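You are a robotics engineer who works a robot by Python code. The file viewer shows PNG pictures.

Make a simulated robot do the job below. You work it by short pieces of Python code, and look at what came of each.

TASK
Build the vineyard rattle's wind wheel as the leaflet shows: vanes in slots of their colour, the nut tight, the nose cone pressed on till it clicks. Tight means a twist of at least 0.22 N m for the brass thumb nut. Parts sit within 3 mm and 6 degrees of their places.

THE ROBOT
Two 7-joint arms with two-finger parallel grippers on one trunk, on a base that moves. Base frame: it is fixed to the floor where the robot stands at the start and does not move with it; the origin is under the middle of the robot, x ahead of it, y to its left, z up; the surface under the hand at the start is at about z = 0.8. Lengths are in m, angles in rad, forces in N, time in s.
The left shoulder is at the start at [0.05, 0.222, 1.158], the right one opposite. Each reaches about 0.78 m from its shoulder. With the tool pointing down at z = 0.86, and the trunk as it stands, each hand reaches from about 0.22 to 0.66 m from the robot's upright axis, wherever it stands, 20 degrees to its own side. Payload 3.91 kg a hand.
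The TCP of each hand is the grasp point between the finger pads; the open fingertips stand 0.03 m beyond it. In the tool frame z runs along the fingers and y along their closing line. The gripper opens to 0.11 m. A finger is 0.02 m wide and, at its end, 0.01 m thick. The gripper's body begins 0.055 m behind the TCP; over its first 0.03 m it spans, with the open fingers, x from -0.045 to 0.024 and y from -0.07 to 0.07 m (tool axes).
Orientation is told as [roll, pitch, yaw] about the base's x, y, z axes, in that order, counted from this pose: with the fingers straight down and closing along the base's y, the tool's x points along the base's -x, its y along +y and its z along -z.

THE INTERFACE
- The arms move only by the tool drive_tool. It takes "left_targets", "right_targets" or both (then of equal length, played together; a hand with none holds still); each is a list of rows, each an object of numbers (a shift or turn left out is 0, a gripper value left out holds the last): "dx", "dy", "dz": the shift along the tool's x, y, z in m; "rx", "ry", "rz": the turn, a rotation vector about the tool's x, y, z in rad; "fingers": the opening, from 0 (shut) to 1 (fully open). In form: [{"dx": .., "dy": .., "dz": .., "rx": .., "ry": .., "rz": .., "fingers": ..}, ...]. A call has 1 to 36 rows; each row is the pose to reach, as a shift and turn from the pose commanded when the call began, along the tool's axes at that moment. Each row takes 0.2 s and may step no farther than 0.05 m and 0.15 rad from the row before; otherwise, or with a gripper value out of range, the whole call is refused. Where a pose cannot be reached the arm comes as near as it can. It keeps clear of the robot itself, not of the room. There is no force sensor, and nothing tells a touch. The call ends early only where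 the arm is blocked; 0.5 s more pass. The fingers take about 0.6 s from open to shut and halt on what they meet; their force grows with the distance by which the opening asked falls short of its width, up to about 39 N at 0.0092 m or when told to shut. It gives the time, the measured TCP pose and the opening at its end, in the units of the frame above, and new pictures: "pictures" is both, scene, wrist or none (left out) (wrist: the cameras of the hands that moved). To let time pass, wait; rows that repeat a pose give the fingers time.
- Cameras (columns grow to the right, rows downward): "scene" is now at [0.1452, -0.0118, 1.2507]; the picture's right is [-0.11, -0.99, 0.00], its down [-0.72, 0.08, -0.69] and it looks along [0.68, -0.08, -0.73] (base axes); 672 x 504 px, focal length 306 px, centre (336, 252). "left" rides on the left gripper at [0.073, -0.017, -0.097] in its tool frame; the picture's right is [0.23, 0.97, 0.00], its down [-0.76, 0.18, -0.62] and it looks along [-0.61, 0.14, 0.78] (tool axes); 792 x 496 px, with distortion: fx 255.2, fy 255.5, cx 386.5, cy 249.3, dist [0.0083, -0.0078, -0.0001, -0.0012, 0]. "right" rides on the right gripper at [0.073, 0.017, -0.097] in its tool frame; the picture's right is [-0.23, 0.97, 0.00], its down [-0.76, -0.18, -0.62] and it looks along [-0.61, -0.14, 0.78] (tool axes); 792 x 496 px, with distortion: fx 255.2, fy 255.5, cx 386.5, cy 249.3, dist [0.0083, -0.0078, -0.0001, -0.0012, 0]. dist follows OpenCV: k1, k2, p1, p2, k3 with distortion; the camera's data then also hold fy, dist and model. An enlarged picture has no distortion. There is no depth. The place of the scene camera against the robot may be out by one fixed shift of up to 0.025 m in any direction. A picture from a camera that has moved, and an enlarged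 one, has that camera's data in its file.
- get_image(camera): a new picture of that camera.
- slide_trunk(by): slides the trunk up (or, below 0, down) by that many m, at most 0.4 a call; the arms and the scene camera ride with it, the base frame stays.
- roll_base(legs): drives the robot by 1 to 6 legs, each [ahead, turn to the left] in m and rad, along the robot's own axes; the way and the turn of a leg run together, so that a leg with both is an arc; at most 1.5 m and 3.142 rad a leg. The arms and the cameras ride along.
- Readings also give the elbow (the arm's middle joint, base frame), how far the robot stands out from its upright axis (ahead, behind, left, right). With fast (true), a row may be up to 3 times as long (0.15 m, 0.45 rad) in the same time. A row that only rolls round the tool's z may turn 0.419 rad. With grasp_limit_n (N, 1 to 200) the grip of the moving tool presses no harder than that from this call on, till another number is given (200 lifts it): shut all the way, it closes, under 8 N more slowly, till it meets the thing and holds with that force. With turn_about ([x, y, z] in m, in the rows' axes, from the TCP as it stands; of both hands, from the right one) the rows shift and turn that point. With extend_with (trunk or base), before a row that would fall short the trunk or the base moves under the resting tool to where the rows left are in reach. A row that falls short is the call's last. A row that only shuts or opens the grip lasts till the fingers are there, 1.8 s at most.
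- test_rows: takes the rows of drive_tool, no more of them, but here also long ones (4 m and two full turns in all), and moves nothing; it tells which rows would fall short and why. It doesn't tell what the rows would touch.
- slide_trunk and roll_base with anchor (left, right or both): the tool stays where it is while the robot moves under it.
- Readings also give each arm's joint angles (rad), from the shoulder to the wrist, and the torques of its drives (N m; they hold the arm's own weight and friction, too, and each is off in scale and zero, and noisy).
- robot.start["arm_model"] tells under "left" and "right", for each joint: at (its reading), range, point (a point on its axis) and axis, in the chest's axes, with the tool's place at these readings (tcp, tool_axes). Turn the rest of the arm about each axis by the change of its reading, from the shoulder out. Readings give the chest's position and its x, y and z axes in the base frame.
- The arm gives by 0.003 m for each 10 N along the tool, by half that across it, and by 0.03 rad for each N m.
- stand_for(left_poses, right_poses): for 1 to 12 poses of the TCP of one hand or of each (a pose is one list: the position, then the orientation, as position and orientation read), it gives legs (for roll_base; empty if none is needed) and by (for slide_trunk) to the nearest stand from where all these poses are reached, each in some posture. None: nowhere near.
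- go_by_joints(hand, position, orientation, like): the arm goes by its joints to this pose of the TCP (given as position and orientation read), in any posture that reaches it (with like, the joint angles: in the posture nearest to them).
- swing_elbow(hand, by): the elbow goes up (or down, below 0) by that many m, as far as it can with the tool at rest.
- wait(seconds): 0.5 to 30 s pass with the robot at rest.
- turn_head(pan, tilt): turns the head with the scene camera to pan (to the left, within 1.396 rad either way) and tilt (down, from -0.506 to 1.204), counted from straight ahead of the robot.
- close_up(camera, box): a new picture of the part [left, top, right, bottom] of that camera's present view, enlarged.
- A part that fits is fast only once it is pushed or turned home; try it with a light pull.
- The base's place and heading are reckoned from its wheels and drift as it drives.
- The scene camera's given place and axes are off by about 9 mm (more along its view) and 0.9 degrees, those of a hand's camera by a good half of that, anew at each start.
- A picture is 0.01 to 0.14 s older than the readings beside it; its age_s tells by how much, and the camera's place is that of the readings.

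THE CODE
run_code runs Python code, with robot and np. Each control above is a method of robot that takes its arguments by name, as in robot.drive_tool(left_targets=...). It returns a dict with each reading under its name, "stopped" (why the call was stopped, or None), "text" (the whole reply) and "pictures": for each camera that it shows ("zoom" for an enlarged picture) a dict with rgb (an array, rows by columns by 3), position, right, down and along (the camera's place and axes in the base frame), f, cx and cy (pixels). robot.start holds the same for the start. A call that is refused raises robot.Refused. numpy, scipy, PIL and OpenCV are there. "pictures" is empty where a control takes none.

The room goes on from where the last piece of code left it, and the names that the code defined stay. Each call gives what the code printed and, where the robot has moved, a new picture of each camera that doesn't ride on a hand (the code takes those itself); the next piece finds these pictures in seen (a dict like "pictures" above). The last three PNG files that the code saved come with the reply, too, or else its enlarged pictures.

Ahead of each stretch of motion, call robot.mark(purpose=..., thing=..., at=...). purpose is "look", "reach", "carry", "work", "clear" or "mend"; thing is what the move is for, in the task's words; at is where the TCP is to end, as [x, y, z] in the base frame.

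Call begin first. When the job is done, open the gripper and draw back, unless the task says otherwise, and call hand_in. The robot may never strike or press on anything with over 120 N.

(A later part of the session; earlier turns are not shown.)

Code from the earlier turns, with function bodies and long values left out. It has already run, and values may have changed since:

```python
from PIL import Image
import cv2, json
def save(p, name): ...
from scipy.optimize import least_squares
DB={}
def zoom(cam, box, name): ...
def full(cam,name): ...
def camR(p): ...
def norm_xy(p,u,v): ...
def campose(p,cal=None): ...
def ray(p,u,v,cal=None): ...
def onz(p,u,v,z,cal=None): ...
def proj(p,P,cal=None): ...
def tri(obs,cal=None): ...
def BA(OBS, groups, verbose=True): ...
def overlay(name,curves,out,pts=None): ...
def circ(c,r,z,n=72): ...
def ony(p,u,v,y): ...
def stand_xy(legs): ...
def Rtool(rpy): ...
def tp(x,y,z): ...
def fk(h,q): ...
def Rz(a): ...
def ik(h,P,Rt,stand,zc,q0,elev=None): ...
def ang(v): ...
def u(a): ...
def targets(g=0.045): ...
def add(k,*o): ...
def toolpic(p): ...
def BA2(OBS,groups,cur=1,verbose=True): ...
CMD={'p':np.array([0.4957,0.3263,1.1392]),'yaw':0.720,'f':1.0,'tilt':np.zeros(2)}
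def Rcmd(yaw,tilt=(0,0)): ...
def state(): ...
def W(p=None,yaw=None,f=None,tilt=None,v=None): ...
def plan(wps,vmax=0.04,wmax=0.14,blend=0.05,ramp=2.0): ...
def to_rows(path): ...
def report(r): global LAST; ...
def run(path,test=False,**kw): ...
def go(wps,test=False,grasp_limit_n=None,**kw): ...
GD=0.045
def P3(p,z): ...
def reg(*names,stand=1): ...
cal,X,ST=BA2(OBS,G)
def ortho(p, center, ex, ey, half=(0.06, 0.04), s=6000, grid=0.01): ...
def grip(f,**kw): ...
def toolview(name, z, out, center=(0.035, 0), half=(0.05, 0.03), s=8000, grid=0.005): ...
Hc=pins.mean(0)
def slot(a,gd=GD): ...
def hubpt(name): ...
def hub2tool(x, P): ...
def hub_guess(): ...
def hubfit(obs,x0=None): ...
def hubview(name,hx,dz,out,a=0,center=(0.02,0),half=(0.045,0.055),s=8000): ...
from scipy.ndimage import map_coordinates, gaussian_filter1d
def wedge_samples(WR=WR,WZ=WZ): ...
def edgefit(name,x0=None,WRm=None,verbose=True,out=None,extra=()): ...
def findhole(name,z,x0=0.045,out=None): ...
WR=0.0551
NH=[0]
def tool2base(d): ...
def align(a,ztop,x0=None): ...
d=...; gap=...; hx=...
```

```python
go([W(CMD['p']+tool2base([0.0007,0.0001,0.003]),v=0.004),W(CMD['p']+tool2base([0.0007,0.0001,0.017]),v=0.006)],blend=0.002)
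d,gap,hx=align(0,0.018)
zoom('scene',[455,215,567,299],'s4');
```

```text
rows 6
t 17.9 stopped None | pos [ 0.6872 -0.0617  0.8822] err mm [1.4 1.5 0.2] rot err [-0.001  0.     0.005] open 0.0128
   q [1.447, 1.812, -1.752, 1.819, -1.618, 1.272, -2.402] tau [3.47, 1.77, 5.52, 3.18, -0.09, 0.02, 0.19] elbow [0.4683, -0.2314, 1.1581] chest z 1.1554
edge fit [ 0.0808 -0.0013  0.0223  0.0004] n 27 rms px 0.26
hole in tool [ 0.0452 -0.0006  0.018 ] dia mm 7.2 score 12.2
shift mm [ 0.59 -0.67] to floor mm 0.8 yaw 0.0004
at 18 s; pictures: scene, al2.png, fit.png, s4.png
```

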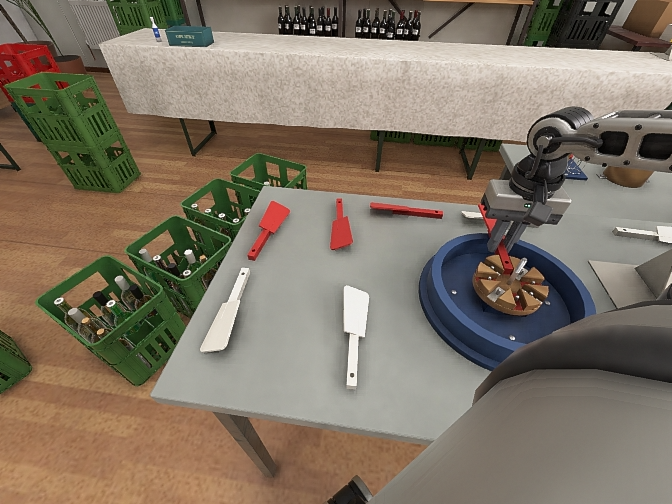

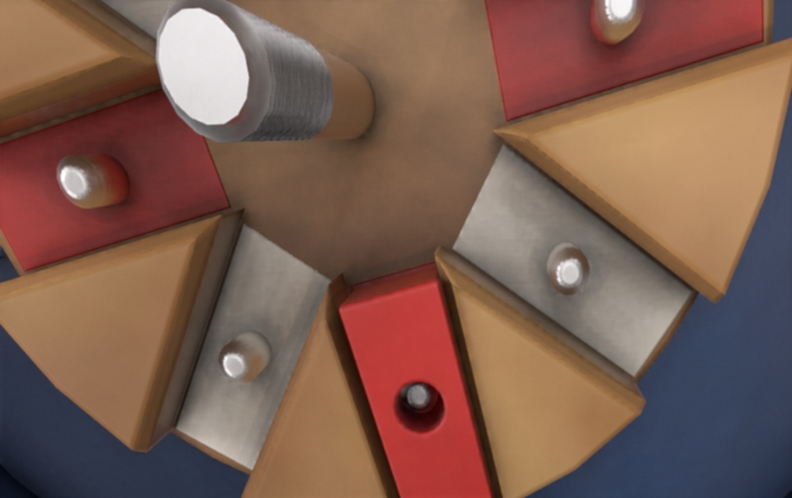

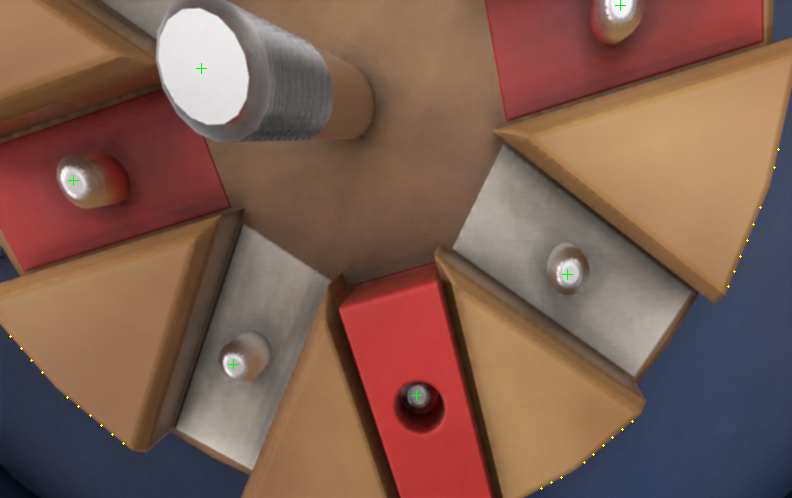

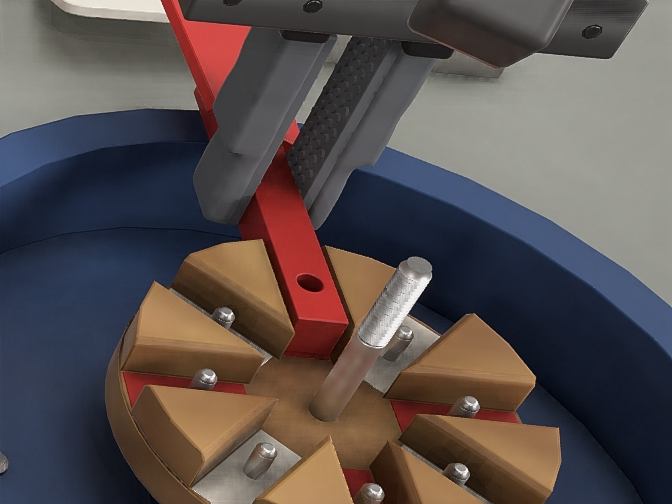

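```python
def release_then(wps,mark2,f=0.33,down=0.0007,thing='vane'):
    robot.mark(purpose='clear',thing=thing,at=list(CMD['p']+[0,0,0.04]))
    s=state(); s[2]-=down; s[4]=0.14; s2=s.copy(); s2[4]=f
    run(np.array([s,s2,s2]))
    robot.mark(**mark2)
    return go(wps)
ZP=0.868; ZG=0.8315
def pregrasp(k,yaw): 
    return X[k]+GD*u(yaw)
def vane_measure(ztop,tag):
    n='pv_'+tag; z=zoom('right',[270,60,490,240],n); p=toolpic(z); s=10000
    _,raw=ortho(p,[0.03,0,ztop],[-1,0,0],[0,1,0],(0.045,0.025),s,0); g=cv2.GaussianBlur(raw.astype(float).sum(2),(0,0),1.5)
    th=np.linspace(0,2*np.pi,32,endpoint=False)
    yy,xx=np.mgrid[150:351:2,180:421:2]; sc=np.zeros(xx.shape)
    for t in th:
        a=map_coordinates(g,[yy+41*np.sin(t),xx+41*np.cos(t)],order=1); b=map_coordinates(g,[yy+31*np.sin(t),xx+31*np.cos(t)],order=1); sc+=np.sqrt(np.abs(a-b))
    i=np.unravel_index(np.argmax(sc),sc.shape); cx,cy=xx[i],yy[i]
    c3=cv2.GaussianBlur(raw.astype(float),(0,0),2); E=[]
    for x in range(cx-110,cx+380,20):
        ys=np.arange(cy+40,cy+100); gr=np.linalg.norm(np.gradient(c3[ys,x],axis=0),axis=1); E.append((x,ys[np.argmax(gr)]))
    E=np.array(E,float); f=least_squares(lambda q:q[0]+q[1]*(E[:,0]-cx)-E[:,1],[cy+70,0],loss='cauchy').x
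    hole=np.array([0.03-(cx-450)/s,-(cy-250)/s,ztop]); da=-np.arctan(f[1])
    im=raw.copy(); cv2.circle(im,(int(cx),int(cy)),36,(0,255,0),1)
    for e in E: cv2.circle(im,(int(e[0]),int(e[1])),2,(255,255,0),-1)
    Image.fromarray(im).save('vm.png'); print('hole',hole,'angle deg',np.degrees(da).round(2),'half width mm',((f[0]-cy)/10).round(2))
    yaw=CMD['yaw']+da; g=CMD['p']+tool2base(hole+[0,0.0006,0])+GD*u(yaw)
    return g,yaw
yaw=np.radians(-7.9); g=pregrasp('RB',yaw)
release_then([W(P3(CMD['p'],0.935),v=0.03),W(P3(g,0.92),yaw,0.38),W(P3(g,ZP),v=0.03)],dict(purpose='reach',thing='second red vane',at=list(P3(g,ZG))),thing='first red vane')
g,yaw=vane_measure(ZP-0.8105,'RB'); print(g,yaw,CMD)
```

```text
t 18.8 stopped None | pos [ 0.6857 -0.0626  0.8809] err mm [-0.1  0.6 -0.4] rot err [-0.001  0.     0.006] open 0.0362
   q [1.443, 1.81, -1.756, 1.817, -1.618, 1.267, -2.402] tau [3.63, 2.54, 5.82, 3.36, -0.05, 0.09, 0.17] elbow [0.4683, -0.2314, 1.1581] chest z 1.1554
rows 17
t 22.7 stopped None | pos [0.7048 0.3991 0.8687] err mm [1.1 1.9 0.7] rot err [ 0.001 -0.002 -0.001] open 0.0415
   q [1.421, 0.379, -1.651, 0.862, -1.592, 1.377, -1.792] tau [16.3, 1.34, 4.06, 3.27, -0.13, -0.01, 0.22] elbow [0.5826, 0.139, 1.1113] chest z 1.158
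hole [ 0.0452 -0.0012  0.0575] angle deg 1.22 half width mm 6.86
[0.7036 0.3976 0.8105] -0.11659554115026825 {'p': array([0.7037, 0.3972, 0.868 ]), 'yaw': np.float64(-0.13788101090755203), 'f': np.float64(0.38), 'tilt': array([0., 0.])}
at 23 s; pictures: scene, pv_RB.png, vm.png
```

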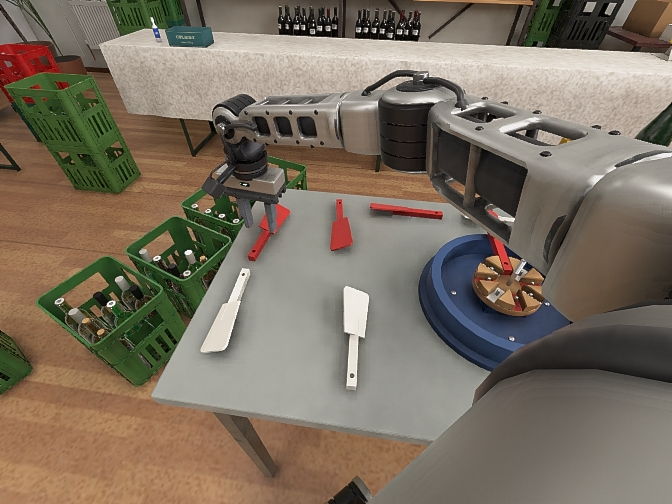

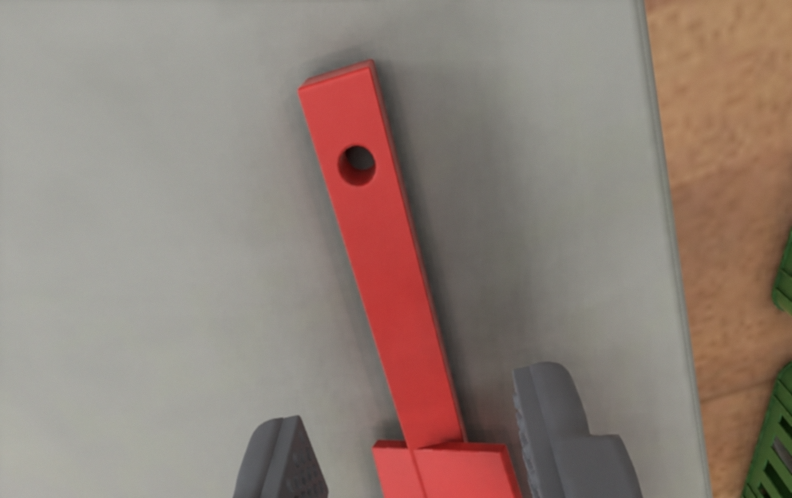

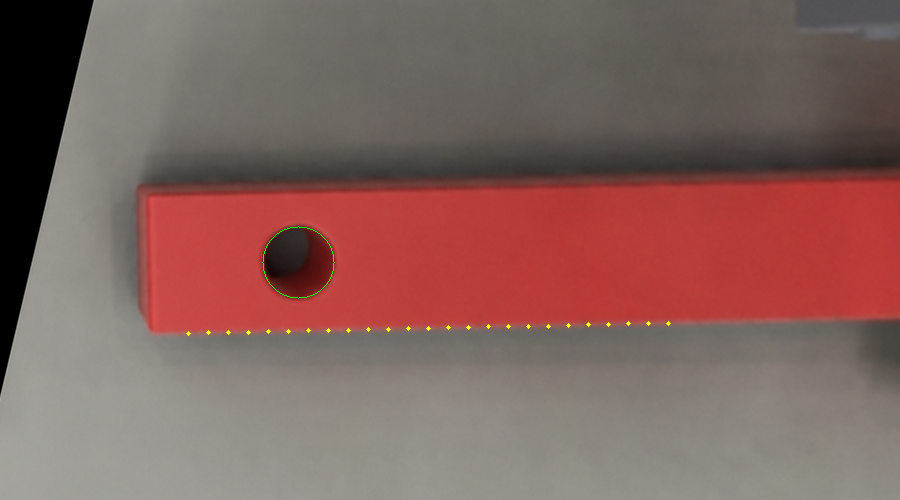

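```python
def pick(g,yaw,thing):
    robot.mark(purpose='reach',thing=thing,at=list(P3(g,ZG)))
    go([W(P3(g,ZG),yaw,0.3)],vmax=0.015); r=grip(0.0)
    assert 0.011<r['right_opening']<0.016
pick(g,yaw,'second red vane')
ZT=0.0207
p,A=slot(-90)
robot.mark(purpose='carry',thing='second red vane',at=list(P3(p,0.884)))
go([W(P3(CMD['p'],0.95),v=0.03),W(P3(p,0.975),A),W(P3(p,0.904),v=0.02)],blend=0.035)
d,gap,hx=align(-90,ZT)
```

```text
rows 5
t 24.0 stopped None | pos [0.7035 0.3987 0.8325] err mm [-0.1  1.1  1. ] rot err [-0.002  0.001  0.004] open 0.0334
   q [1.358, 0.333, -1.658, 0.77, -1.6, 1.319, -1.859] tau [16.0, 1.08, 3.89, 3.22, -0.11, 0.01, 0.21] elbow [0.5743, 0.1509, 1.0955] chest z 1.158
t 24.6 stopped None | pos [0.7041 0.3981 0.8332] err mm [0.5 0.5 1.7] rot err [-0.002  0.001  0.004] open 0.0126
   q [1.358, 0.339, -1.658, 0.777, -1.602, 1.318, -1.855] tau [16.19, 1.04, 3.85, 3.18, -0.02, 0.09, 0.12] elbow [0.5783, 0.1481, 1.0935] chest z 1.158
rows 23
t 29.7 stopped None | pos [ 0.6048 -0.1446  0.905 ] err mm [-0.1  0.3  1. ] rot err [-0.002  0.     0.001] open 0.0126
   q [1.649, 2.238, -1.819, 2.035, -1.7, 1.428, -1.026] tau [-0.95, -0.03, 5.32, 3.48, -0.03, -0.07, 0.15] elbow [0.3501, -0.2698, 1.1401] chest z 1.1571
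edge fit [ 0.081  -0.0018  0.0443  1.5714] n 47 rms px 0.3
hole in tool [ 0.0454 -0.0004  0.0207] dia mm 7.3 score 12.4
shift mm [ 0.58 -1.38] to floor mm 20.1 yaw 0.0006
at 30 s; pictures: scene, al3.png, fit.png
```

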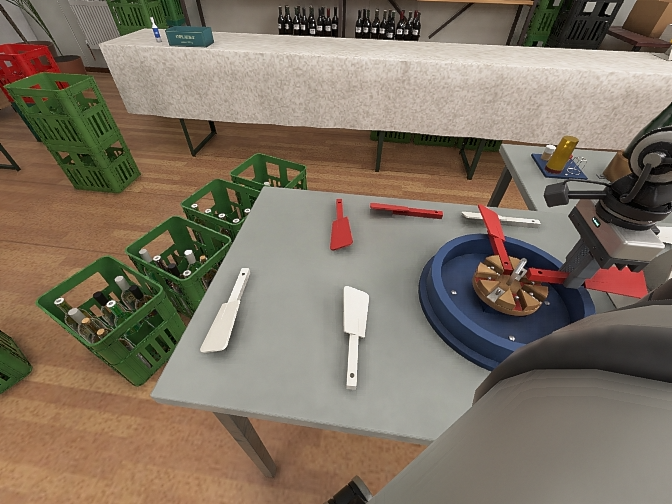

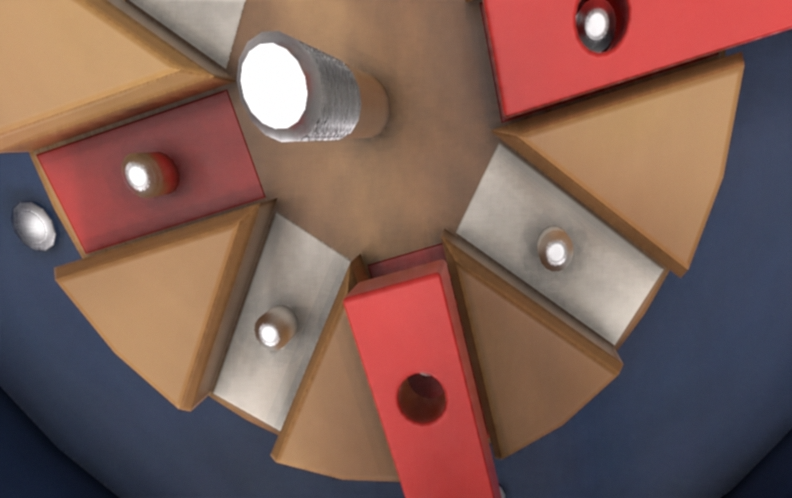

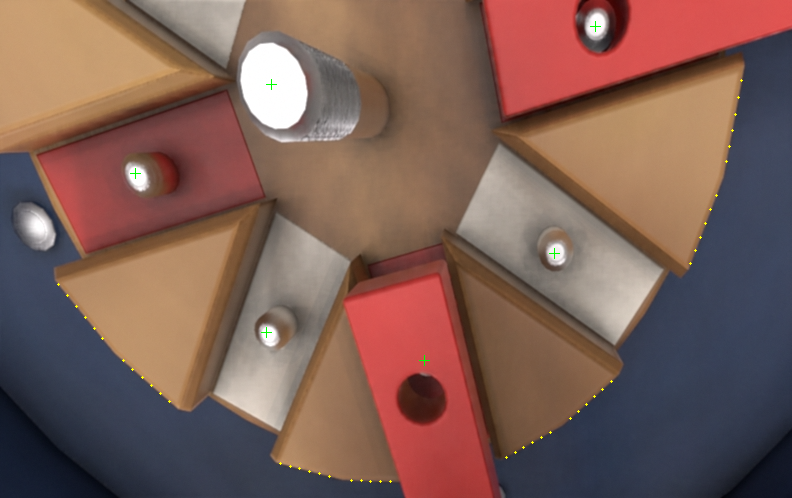

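```python
def insert(a,d,gap):
    go([W(CMD['p']+tool2base([d[0],d[1],0.004]),v=0.004),W(CMD['p']+tool2base([d[0],d[1],gap]),v=0.006)],blend=0.002)
    return align(a,ZT)
d,gap,hx=insert(-90,d,gap)
zoom('scene',[455,215,655,340],'s4');
```

```text
rows 6
t 31.2 stopped None | pos [ 0.6035 -0.1434  0.885 ] err mm [-0.   0.9  1.1] rot err [-0.002  0.    -0.001] open 0.0129
   q [1.667, 2.231, -1.899, 2.025, -1.738, 1.374, -1.018] tau [-1.21, -1.08, 4.82, 3.66, -0.1, -0.02, 0.18] elbow [0.3503, -0.2703, 1.1359] chest z 1.1575
edge fit [ 0.08   -0.0005  0.0239  1.5712] n 27 rms px 0.29
hole in tool [ 0.0455 -0.0004  0.0207] dia mm 7.3 score 13.5
shift mm [-0.47 -0.11] to floor mm -0.3 yaw 0.0004
at 31 s; pictures: scene, al4.png, fit.png, s4.png
```

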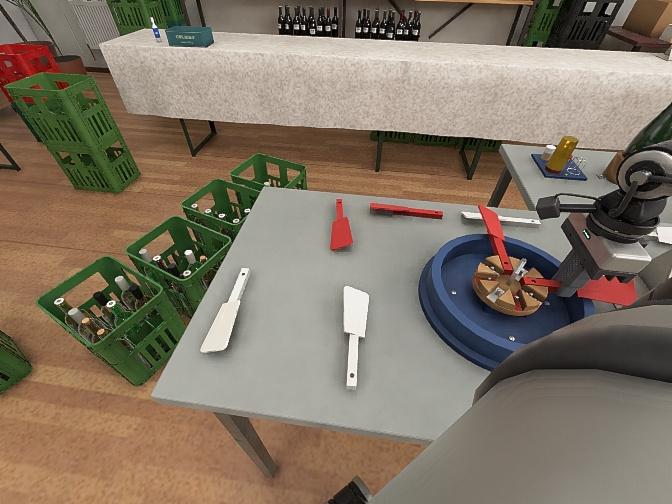

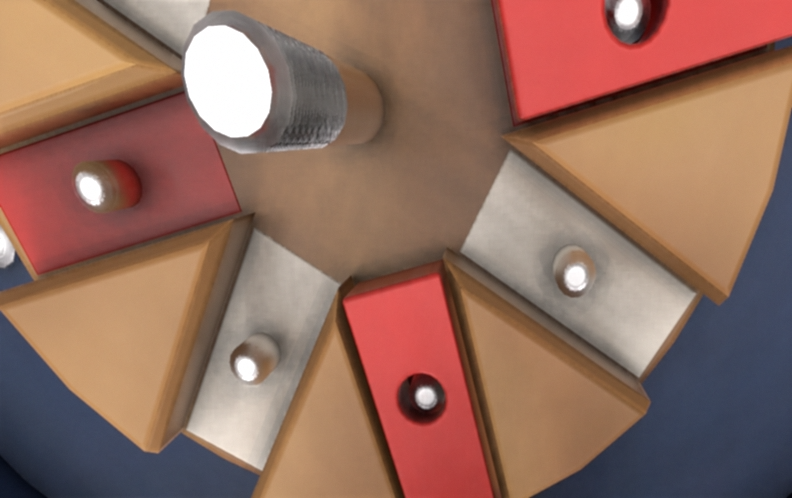

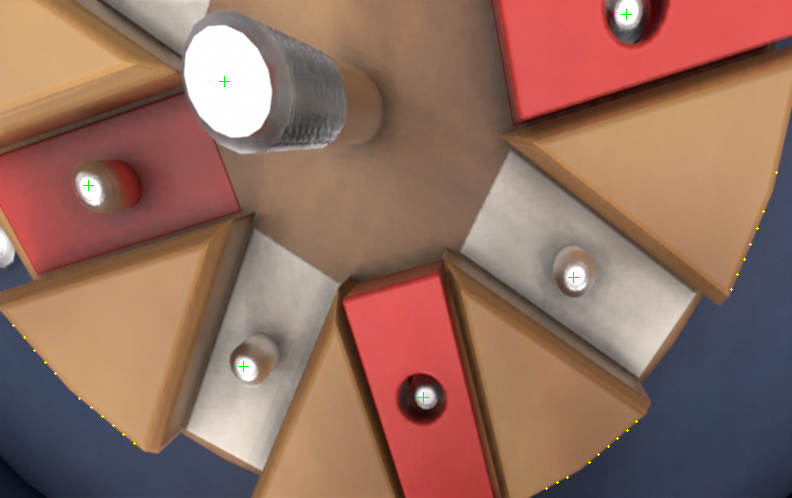

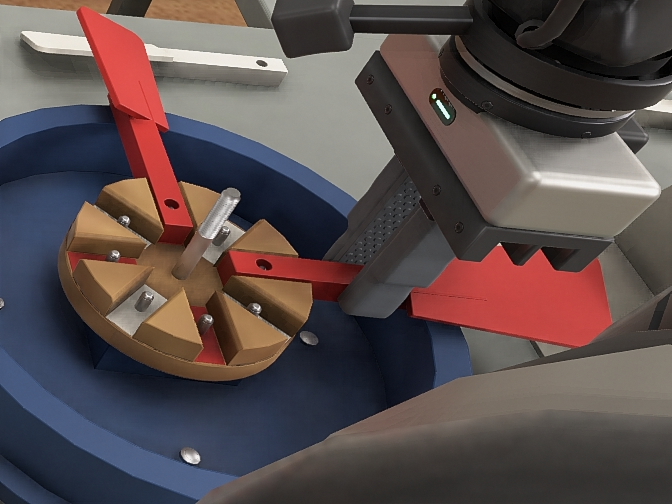

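```python
yaw=np.radians(-172); g=pregrasp('RC',yaw)
release_then([W(P3(CMD['p'],0.965),v=0.03),W(P3(g,0.94),yaw,0.38),W(P3(g,ZP),v=0.03)],dict(purpose='reach',thing='third red vane',at=list(P3(g,ZG))),thing='second red vane',down=0)
g,yaw=vane_measure(ZP-0.8105,'RC'); print(g,yaw,CMD)
p,A=slot(-180)
go([W(P3(CMD['p'],0.95),v=0.03),W(P3(p,0.965),A),W(P3(p,0.904),v=0.02)],blend=0.035,test=True)
```

```text
t 32.1 stopped None | pos [ 0.6034 -0.1434  0.8849] err mm [-0.1  0.9  1. ] rot err [-0.003  0.    -0.001] open 0.036
   q [1.667, 2.231, -1.899, 2.025, -1.74, 1.372, -1.016] tau [-0.65, -0.1, 5.66, 3.73, -0.04, 0.05, 0.12] elbow [0.3503, -0.2703, 1.1359] chest z 1.1574
rows 18
t 36.2 stopped None | pos [0.8017 0.2446 0.8671] err mm [-0.8 -0.  -0.9] rot err [-0.001  0.002 -0.001] open 0.0414
   q [1.457, 0.723, -1.74, 0.894, -1.484, 1.33, 0.747] tau [14.56, 1.63, 4.29, 2.59, -0.13, 0.01, 0.14] elbow [0.6094, 0.0396, 1.1242] chest z 1.1558
hole [ 0.0422 -0.0004  0.0575] angle deg 0.19 half width mm 7.02
[0.7998 0.2439 0.8105] -2.9986609526032946 {'p': array([0.8025, 0.2446, 0.868 ]), 'yaw': np.float64(-3.001966313430247), 'f': np.float64(0.38), 'tilt': array([0., 0.])}
rows 18
every row is in reach
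at 36 s; pictures: scene, pv_RC.png, vm.png
```

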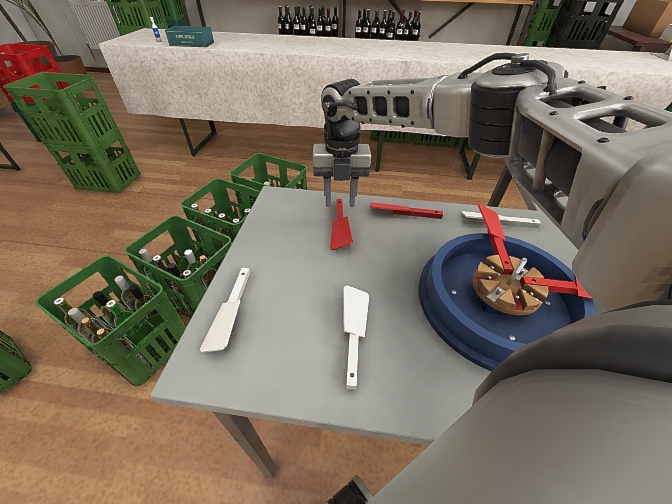

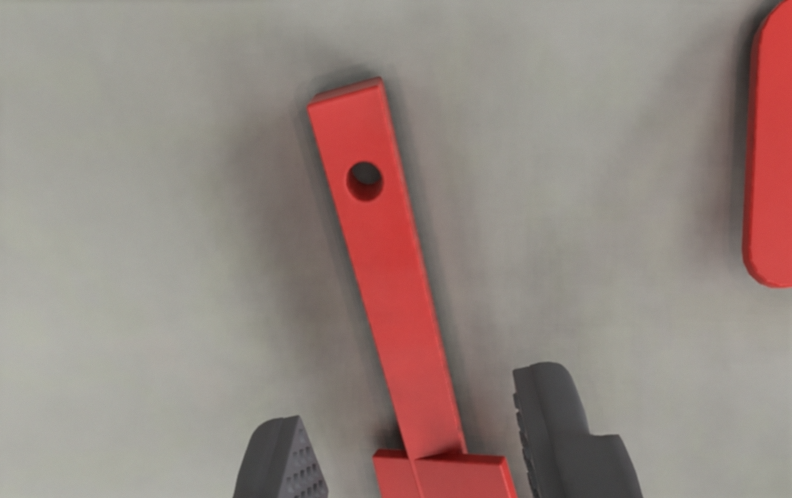

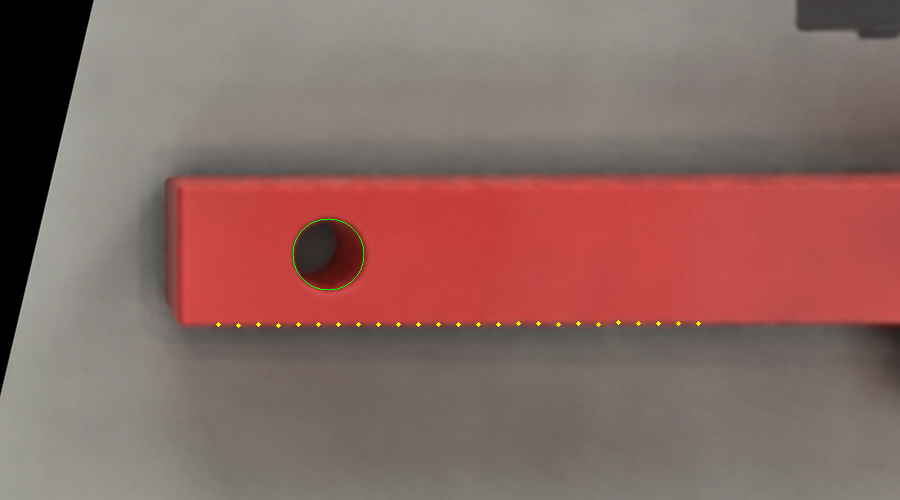

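```python
pick(g,yaw,'third red vane')
p,A=slot(-180); p=p+[0,0.001,0]
robot.mark(purpose='carry',thing='third red vane',at=list(P3(p,0.884)))
go([W(P3(CMD['p'],0.95),v=0.03),W(P3(p,0.965),A),W(P3(p,0.904),v=0.02)],blend=0.035)
d,gap,hx=align(-180,ZT)
```

```text
rows 5
t 37.5 stopped None | pos [0.7997 0.2447 0.833 ] err mm [-0.1  0.8  1.5] rot err [-0.001  0.002 -0.004] open 0.0339
   q [1.388, 0.695, -1.74, 0.843, -1.485, 1.265, 0.728] tau [14.65, 1.3, 4.19, 2.26, -0.09, -0.04, 0.15] elbow [0.6058, 0.0468, 1.1042] chest z 1.1558
t 38.0 stopped None | pos [0.7982 0.246  0.8323] err mm [-1.6  2.1  0.8] rot err [ 0.001  0.002 -0.004] open 0.0127
   q [1.388, 0.696, -1.74, 0.852, -1.487, 1.264, 0.733] tau [14.86, 2.13, 3.93, 2.54, -0.09, 0.01, 0.16] elbow [0.6061, 0.0475, 1.1096] chest z 1.1558
rows 19
t 42.3 stopped None | pos [ 0.5264 -0.0614  0.9046] err mm [0.5 1.5 0.6] rot err [ 0.004  0.001 -0.001] open 0.0127
   q [1.651, 2.295, -1.895, 2.443, -1.806, 1.442, 0.906] tau [-1.09, 0.15, 4.16, 4.22, -0.15, -0.01, 0.21] elbow [0.3289, -0.2748, 1.1343] chest z 1.1587
edge fit [ 0.0774 -0.0017  0.0444  3.1421] n 40 rms px 0.29
hole in tool [ 0.0442 -0.0003  0.0207] dia mm 7.2 score 11.9
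shift mm [-1.77 -1.29] to floor mm 20.2 yaw 0.0005
at 42 s; pictures: scene, al5.png, fit.png
```

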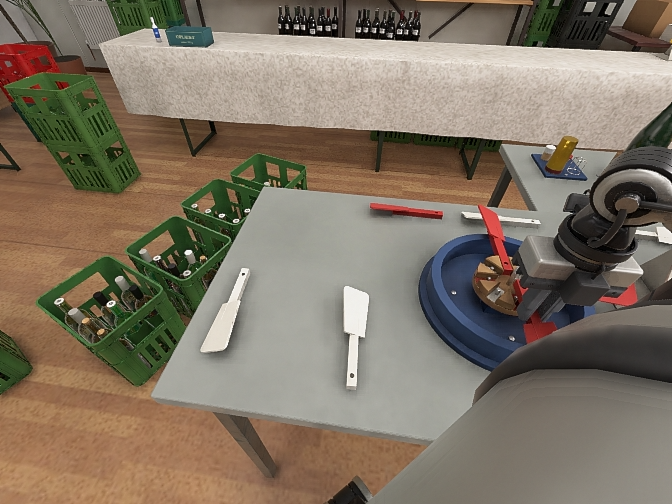

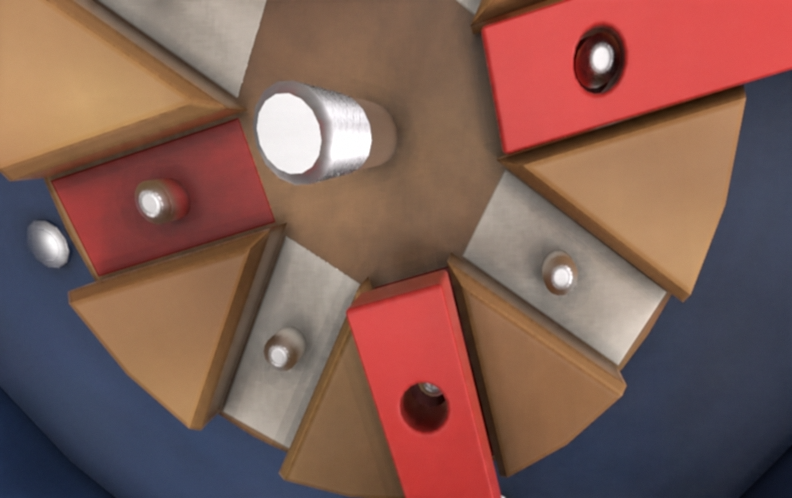

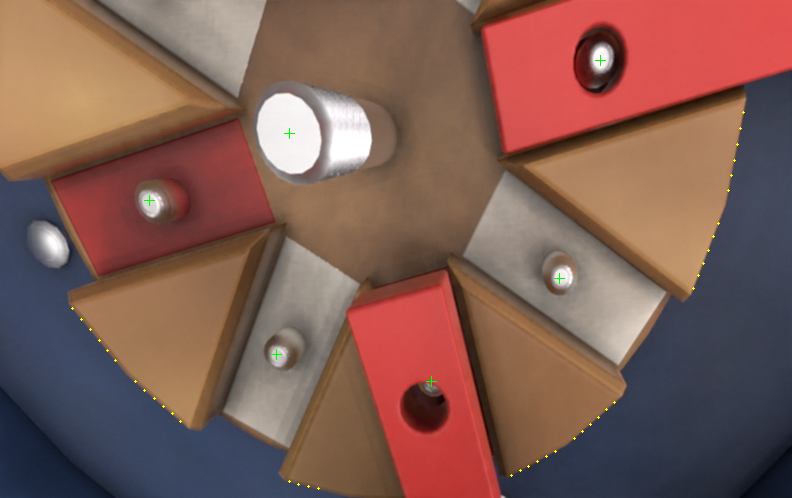

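```python
d,gap,hx=insert(-180,d*0.85,gap)
```

```text
rows 6
t 43.7 stopped None | pos [ 0.5252 -0.0616  0.884 ] err mm [0.8 0.2 0.2] rot err [ 0.002  0.001 -0.001] open 0.0127
   q [1.651, 2.278, -1.984, 2.426, -1.871, 1.382, 0.922] tau [-1.79, -0.84, 3.16, 3.98, -0.04, -0.02, 0.11] elbow [0.3344, -0.272, 1.1333] chest z 1.157
edge fit [ 0.0786 -0.0005  0.0243  3.1418] n 27 rms px 0.3
hole in tool [ 0.0442 -0.0003  0.0207] dia mm 7.2 score 13.1
shift mm [-0.69 -0.22] to floor mm 0.1 yaw 0.0002
at 44 s; pictures: scene, al6.png, fit.png
```

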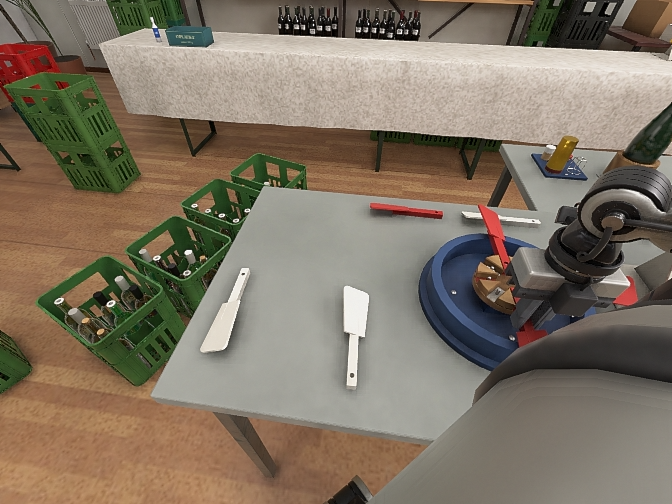

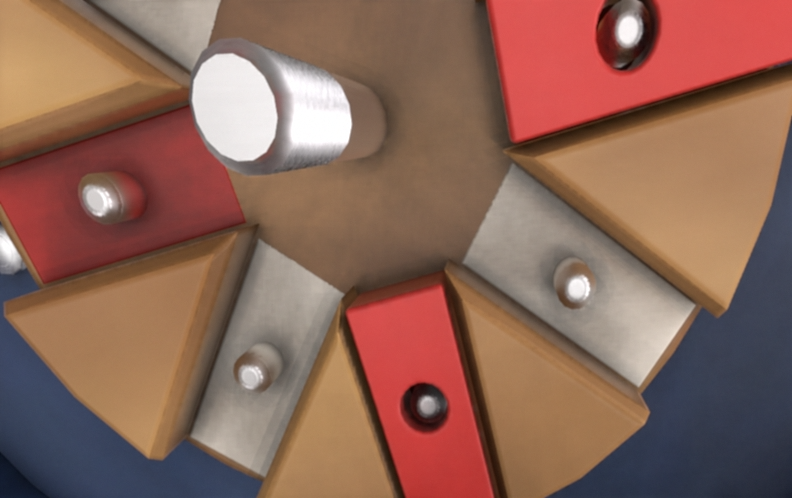

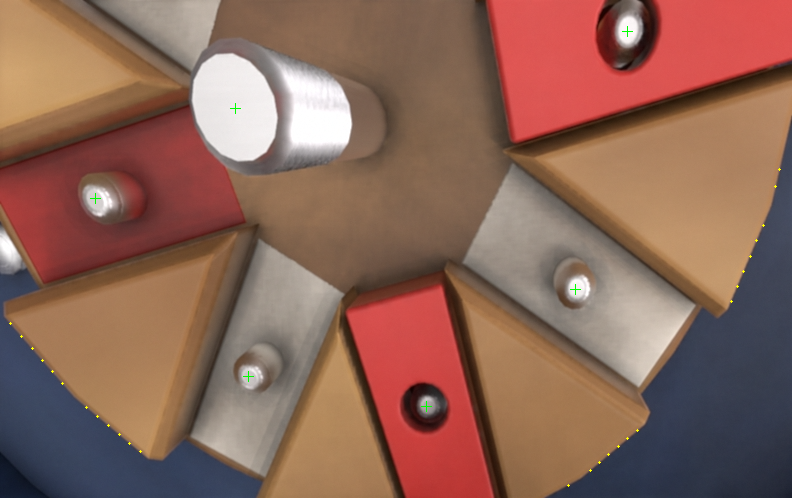

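```python
yaw=np.radians(-271.5); g=pregrasp('RD',yaw)+[-0.002,0,0]
release_then([W(P3(CMD['p'],0.965),v=0.03),W(P3(g,0.95),yaw,0.38),W(P3(g,ZP),v=0.03)],dict(purpose='reach',thing='fourth red vane',at=list(P3(g,ZG))),thing='third red vane',down=0)
g,yaw=vane_measure(ZP-0.8105,'RD'); print(g,yaw,CMD)
p,A=slot(-270)
go([W(P3(CMD['p'],0.95),v=0.03),W(P3(p,0.955),A),W(P3(p,0.904),v=0.02)],blend=0.035,test=True)
```

```text
t 44.7 stopped None | pos [ 0.5248 -0.0617  0.8836] err mm [ 0.4  0.1 -0.2] rot err [ 0.002  0.001 -0.001] open 0.0368
   q [1.649, 2.278, -1.984, 2.426, -1.873, 1.381, 0.923] tau [-0.73, -0.42, 3.92, 4.23, -0.11, 0.06, 0.15] elbow [0.3344, -0.272, 1.1333] chest z 1.1569
rows 18
t 48.8 stopped None | pos [0.8388 0.066  0.867 ] err mm [-0.8 -0.6 -1. ] rot err [-0.004 -0.002  0.   ] open 0.0417
   q [1.454, 1.096, -1.777, 0.97, -1.442, 1.285, 2.178] tau [11.33, 2.57, 4.34, 2.25, -0.19, -0.04, 0.19] elbow [0.5949, -0.0703, 1.1355] chest z 1.1583
hole [ 0.0424 -0.0008  0.0575] angle deg -0.22 half width mm 6.91
[0.8401 0.0692 0.8105] -4.7423715831436075 {'p': array([0.8396, 0.0666, 0.868 ]), 'yaw': np.float64(-4.738568919164605), 'f': np.float64(0.38), 'tilt': array([0., 0.])}
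rows 13
every row is in reach
at 49 s; pictures: scene, pv_RD.png, vm.png
```

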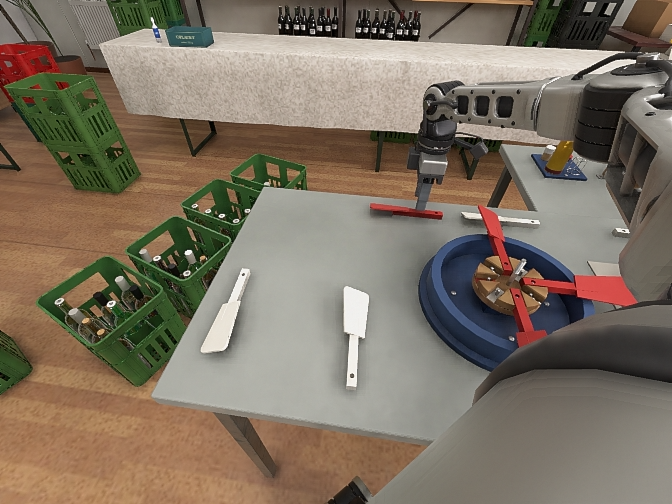

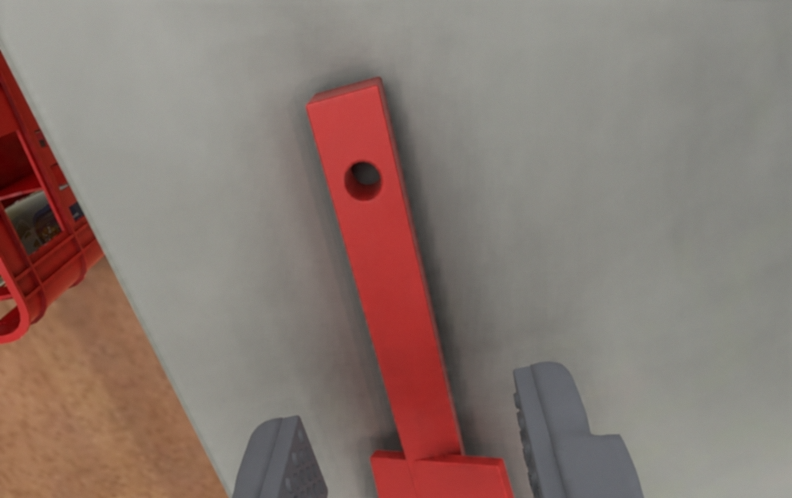

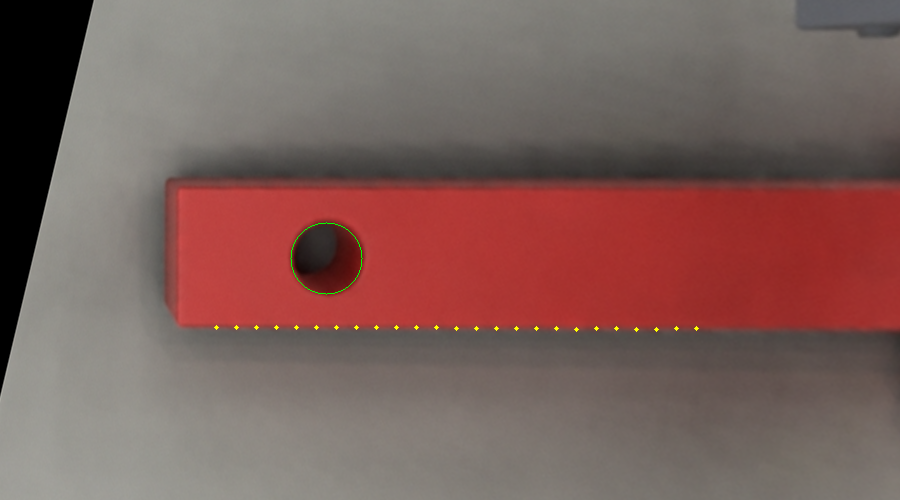

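```python
pick(g,yaw,'fourth red vane')
Hc=np.array([0.6050,-0.0635,Hc[2]])
p,A=slot(-270)
robot.mark(purpose='carry',thing='fourth red vane',at=list(P3(p,0.884)))
go([W(P3(CMD['p'],0.95),v=0.03),W(P3(p,0.955),A),W(P3(p,0.904),v=0.02)],blend=0.035)
d,gap,hx=align(-270,ZT)
```

```text
rows 5
t 50.1 stopped None | pos [0.84   0.0692 0.8306] err mm [-0.1  0.  -0.9] rot err [-0.006 -0.002  0.004] open 0.0329
   q [1.363, 1.04, -1.772, 0.888, -1.412, 1.211, 2.149] tau [11.84, 2.44, 4.23, 2.04, -0.05, 0.0, 0.16] elbow [0.5974, -0.0549, 1.12] chest z 1.1583
t 50.7 stopped None | pos [0.84   0.0693 0.8307] err mm [-0.1  0.1 -0.8] rot err [-0.004 -0.002  0.004] open 0.0128
   q [1.365, 1.04, -1.772, 0.888, -1.412, 1.211, 2.149] tau [11.5, 2.91, 4.05, 2.16, -0.14, 0.07, 0.17] elbow [0.5974, -0.0549, 1.12] chest z 1.1583
rows 14
t 53.9 stopped None | pos [0.6045 0.0172 0.9054] err mm [-1.5  0.7  1.4] rot err [ 0.002 -0.     0.004] open 0.0128
   q [1.625, 1.817, -1.857, 2.217, -1.723, 1.393, 2.714] tau [3.39, 0.17, 4.47, 3.66, -0.14, -0.04, 0.08] elbow [0.471, -0.2305, 1.1484] chest z 1.1566
edge fit [ 0.0783 -0.0014  0.0443  4.7123] n 41 rms px 0.26
hole in tool [ 0.0454 -0.0003  0.0207] dia mm 7.4 score 10.8
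shift mm [-2.18 -1.08] to floor mm 20.1 yaw -0.0001
at 54 s; pictures: scene, al7.png, fit.png
```

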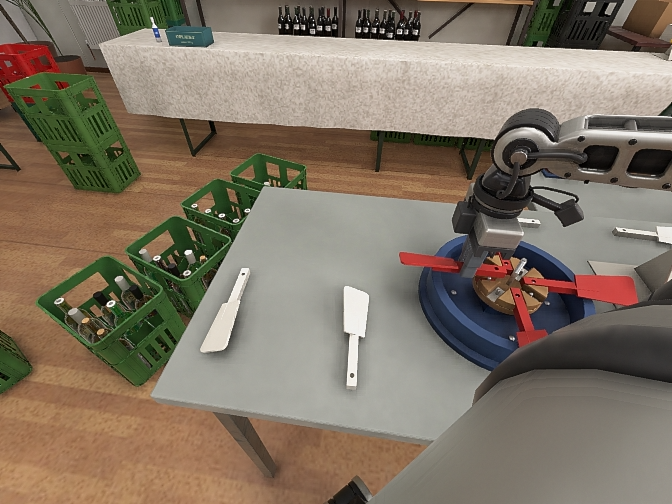

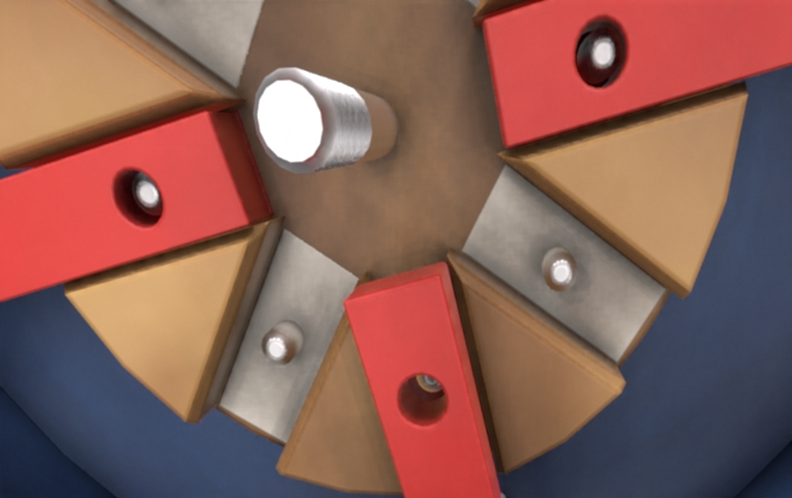

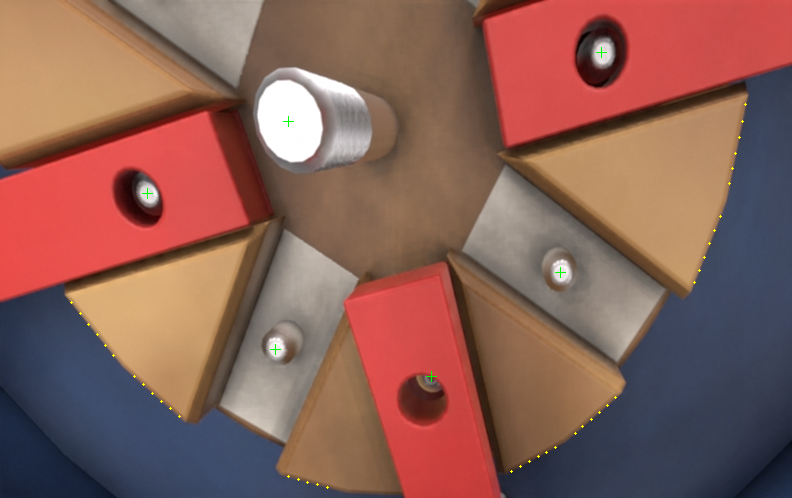

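```python
d,gap,hx=insert(-270,d,gap)
```

```text
rows 6
t 55.5 stopped None | pos [0.606  0.0205 0.8825] err mm [-1.1  1.8 -1.4] rot err [ 0.003 -0.     0.004] open 0.0128
   q [1.587, 1.782, -1.901, 2.189, -1.759, 1.318, 2.731] tau [3.55, 1.16, 4.89, 3.51, -0.13, -0.01, 0.11] elbow [0.4743, -0.2266, 1.15] chest z 1.1566
edge fit [0.0811 0.0002 0.0234 4.7123] n 27 rms px 0.29
hole in tool [ 0.0454 -0.0003  0.0207] dia mm 7.4 score 10.9
shift mm [0.6 0.5] to floor mm -0.8 yaw -0.0001
at 56 s; pictures: scene, al8.png, fit.png
```

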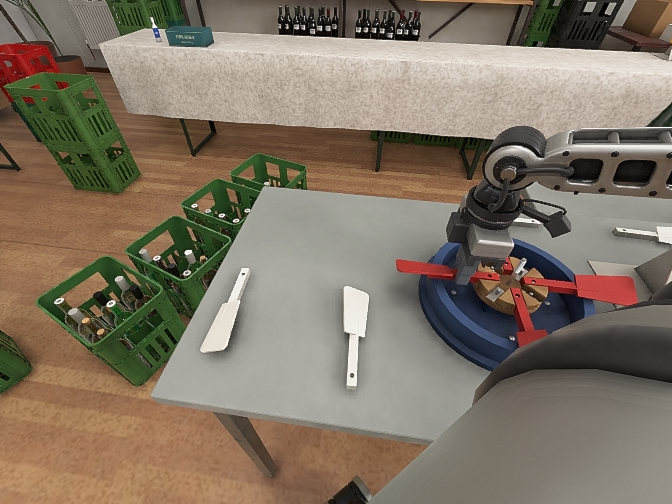

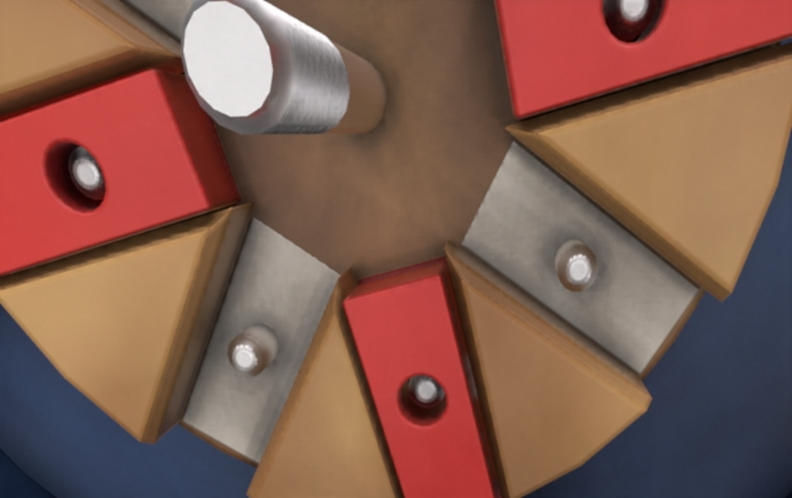

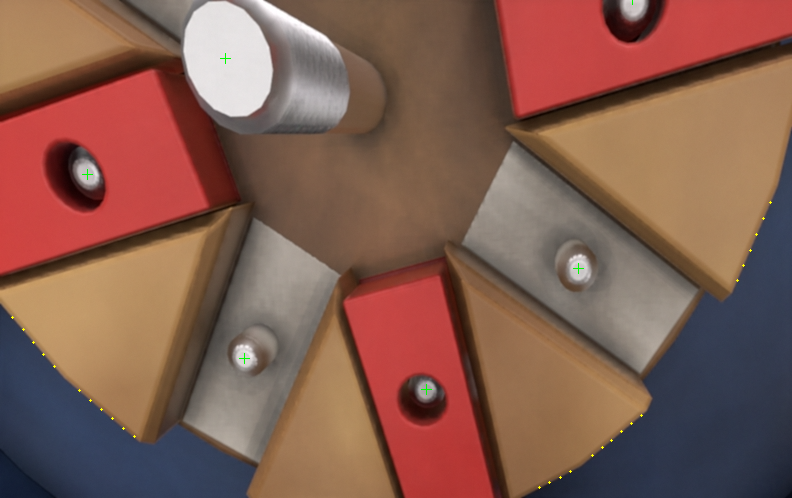

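```python
yaw=np.radians(-271.5); g=pregrasp('WC',yaw)+[-0.001,0.002,0]
release_then([W(P3(CMD['p'],0.96),v=0.03),W(P3(g,0.955),yaw,0.38),W(P3(g,ZP),v=0.03)],dict(purpose='reach',thing='first white vane',at=list(P3(g,ZG))),thing='fourth red vane',down=0)
g,yaw=vane_measure(ZP-0.8105,'WC'); print(g,yaw,CMD)
p,A=slot(-225)
go([W(P3(CMD['p'],0.965),v=0.03),W(P3(p,0.965),A),W(P3(p,0.904),v=0.02)],blend=0.035,test=True)
full('right','R_wc');
```

```text
t 56.9 stopped None | pos [0.606  0.0204 0.8824] err mm [-1.1  1.7 -1.5] rot err [ 0.003 -0.     0.002] open 0.0366
   q [1.587, 1.782, -1.901, 2.189, -1.759, 1.318, 2.731] tau [3.62, 0.48, 4.84, 3.78, -0.05, 0.08, 0.2] elbow [0.4743, -0.2266, 1.15] chest z 1.1566
rows 14
t 60.2 stopped None | pos [ 0.8398 -0.1481  0.8679] err mm [ 0.6 -0.6 -0.1] rot err [ 0.001 -0.     0.002] open 0.0411
   q [1.36, 1.361, -1.775, 0.721, -1.283, 1.269, 1.635] tau [7.44, 4.23, 3.37, 1.61, -0.16, -0.05, 0.19] elbow [0.5611, -0.142, 1.1359] chest z 1.1597
hole [0.0436 0.0008 0.0575] angle deg 0.74 half width mm 7.05
[ 0.8372 -0.146   0.8105] -4.725720833863399 {'p': array([ 0.8392, -0.1475,  0.868 ]), 'yaw': np.float64(-4.738568919164605), 'f': np.float64(0.38), 'tilt': array([0., 0.])}
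rows 16
every row is in reach
at 60 s; pictures: scene, pv_WC.png, vm.png, R_wc.png
```

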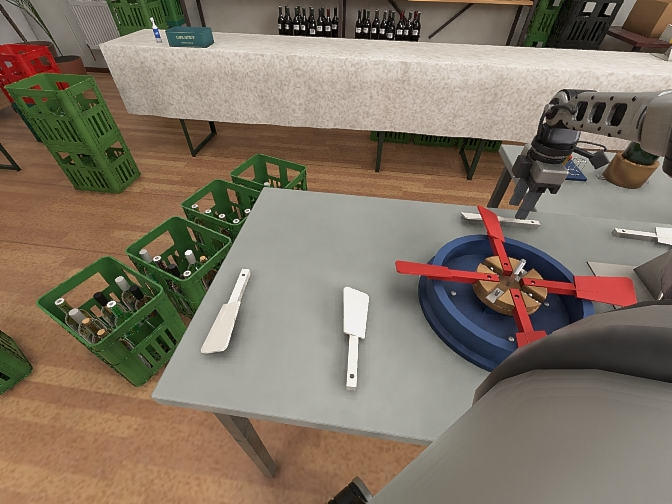

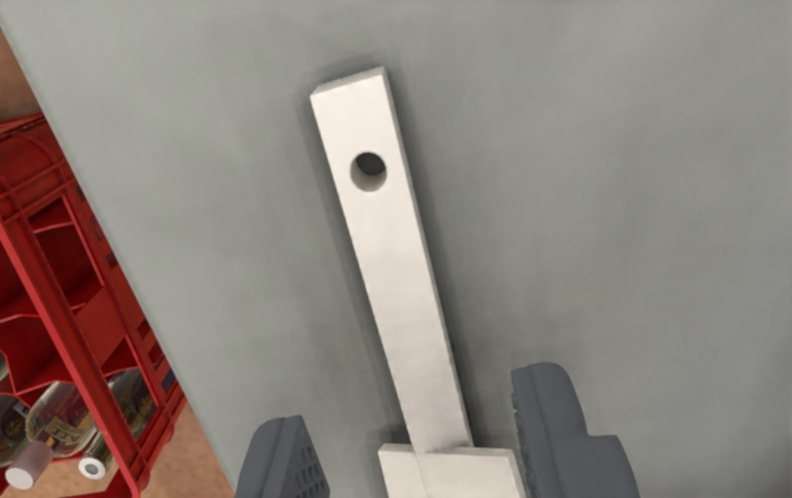

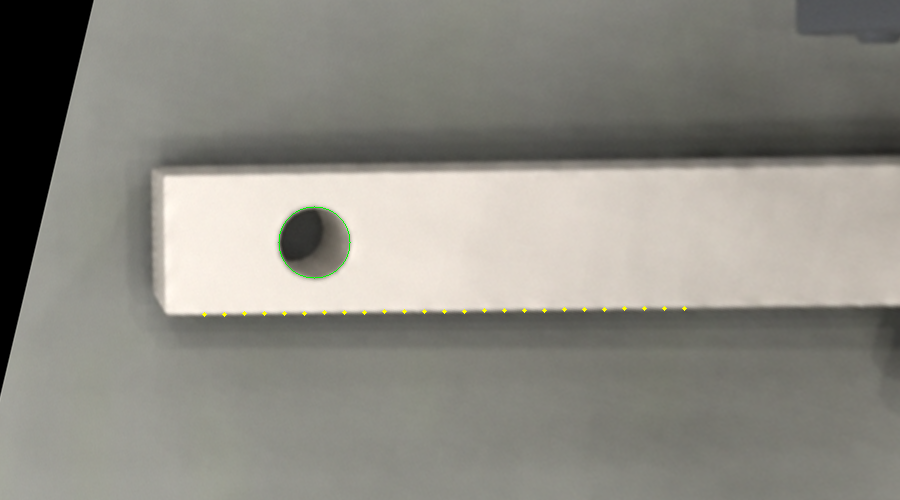

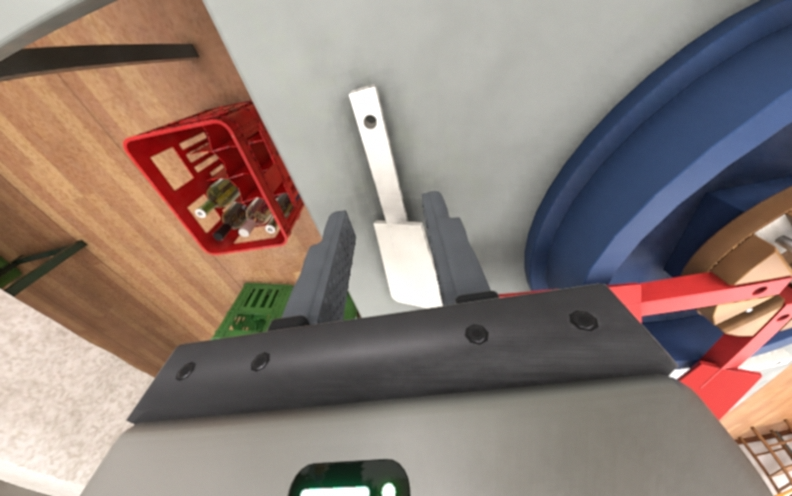

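```python
pick(g,yaw,'first white vane')
Hc=np.array([0.6050,-0.0625,Hc[2]])
p,A=slot(-225)
robot.mark(purpose='carry',thing='first white vane',at=list(P3(p,0.884)))
go([W(P3(CMD['p'],0.965),v=0.03),W(P3(p,0.965),A),W(P3(p,0.904),v=0.02)],blend=0.03)
d,gap,hx=align(-225,ZT)
```

```text
rows 5
t 61.6 stopped None | pos [ 0.837  -0.1453  0.8328] err mm [-0.2  0.7  1.3] rot err [ 0.     0.001 -0.003] open 0.0329
   q [1.234, 1.299, -1.778, 0.644, -1.182, 1.187, 1.583] tau [7.67, 5.35, 2.79, 1.4, -0.14, 0.06, 0.22] elbow [0.5684, -0.1288, 1.1216] chest z 1.1597
t 62.1 stopped None | pos [ 0.837  -0.1451  0.8326] err mm [-0.2  0.9  1.1] rot err [ 0.     0.001 -0.003] open 0.0127
   q [1.234, 1.299, -1.778, 0.644, -1.182, 1.187, 1.583] tau [7.53, 5.5, 2.63, 0.84, -0.08, 0.06, 0.14] elbow [0.5684, -0.1288, 1.1216] chest z 1.1597
rows 17
t 65.9 stopped None | pos [ 0.5487 -0.0025  0.9036] err mm [-0.4  2.7 -0.4] rot err [ 0.001 -0.     0.001] open 0.0127
   q [1.553, 1.99, -1.848, 2.412, -1.789, 1.37, 1.96] tau [1.18, 0.14, 4.12, 3.92, -0.15, 0.0, 0.2] elbow [0.4226, -0.2519, 1.1547] chest z 1.1598
edge fit [0.0798 0.0013 0.0439 3.9267] n 45 rms px 0.28
hole in tool [ 0.0456 -0.0007  0.0207] dia mm 7.1 score 18.4
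shift mm [-0.81  2.03] to floor mm 19.7 yaw -0.0003
at 66 s; pictures: scene, al9.png, fit.png
```

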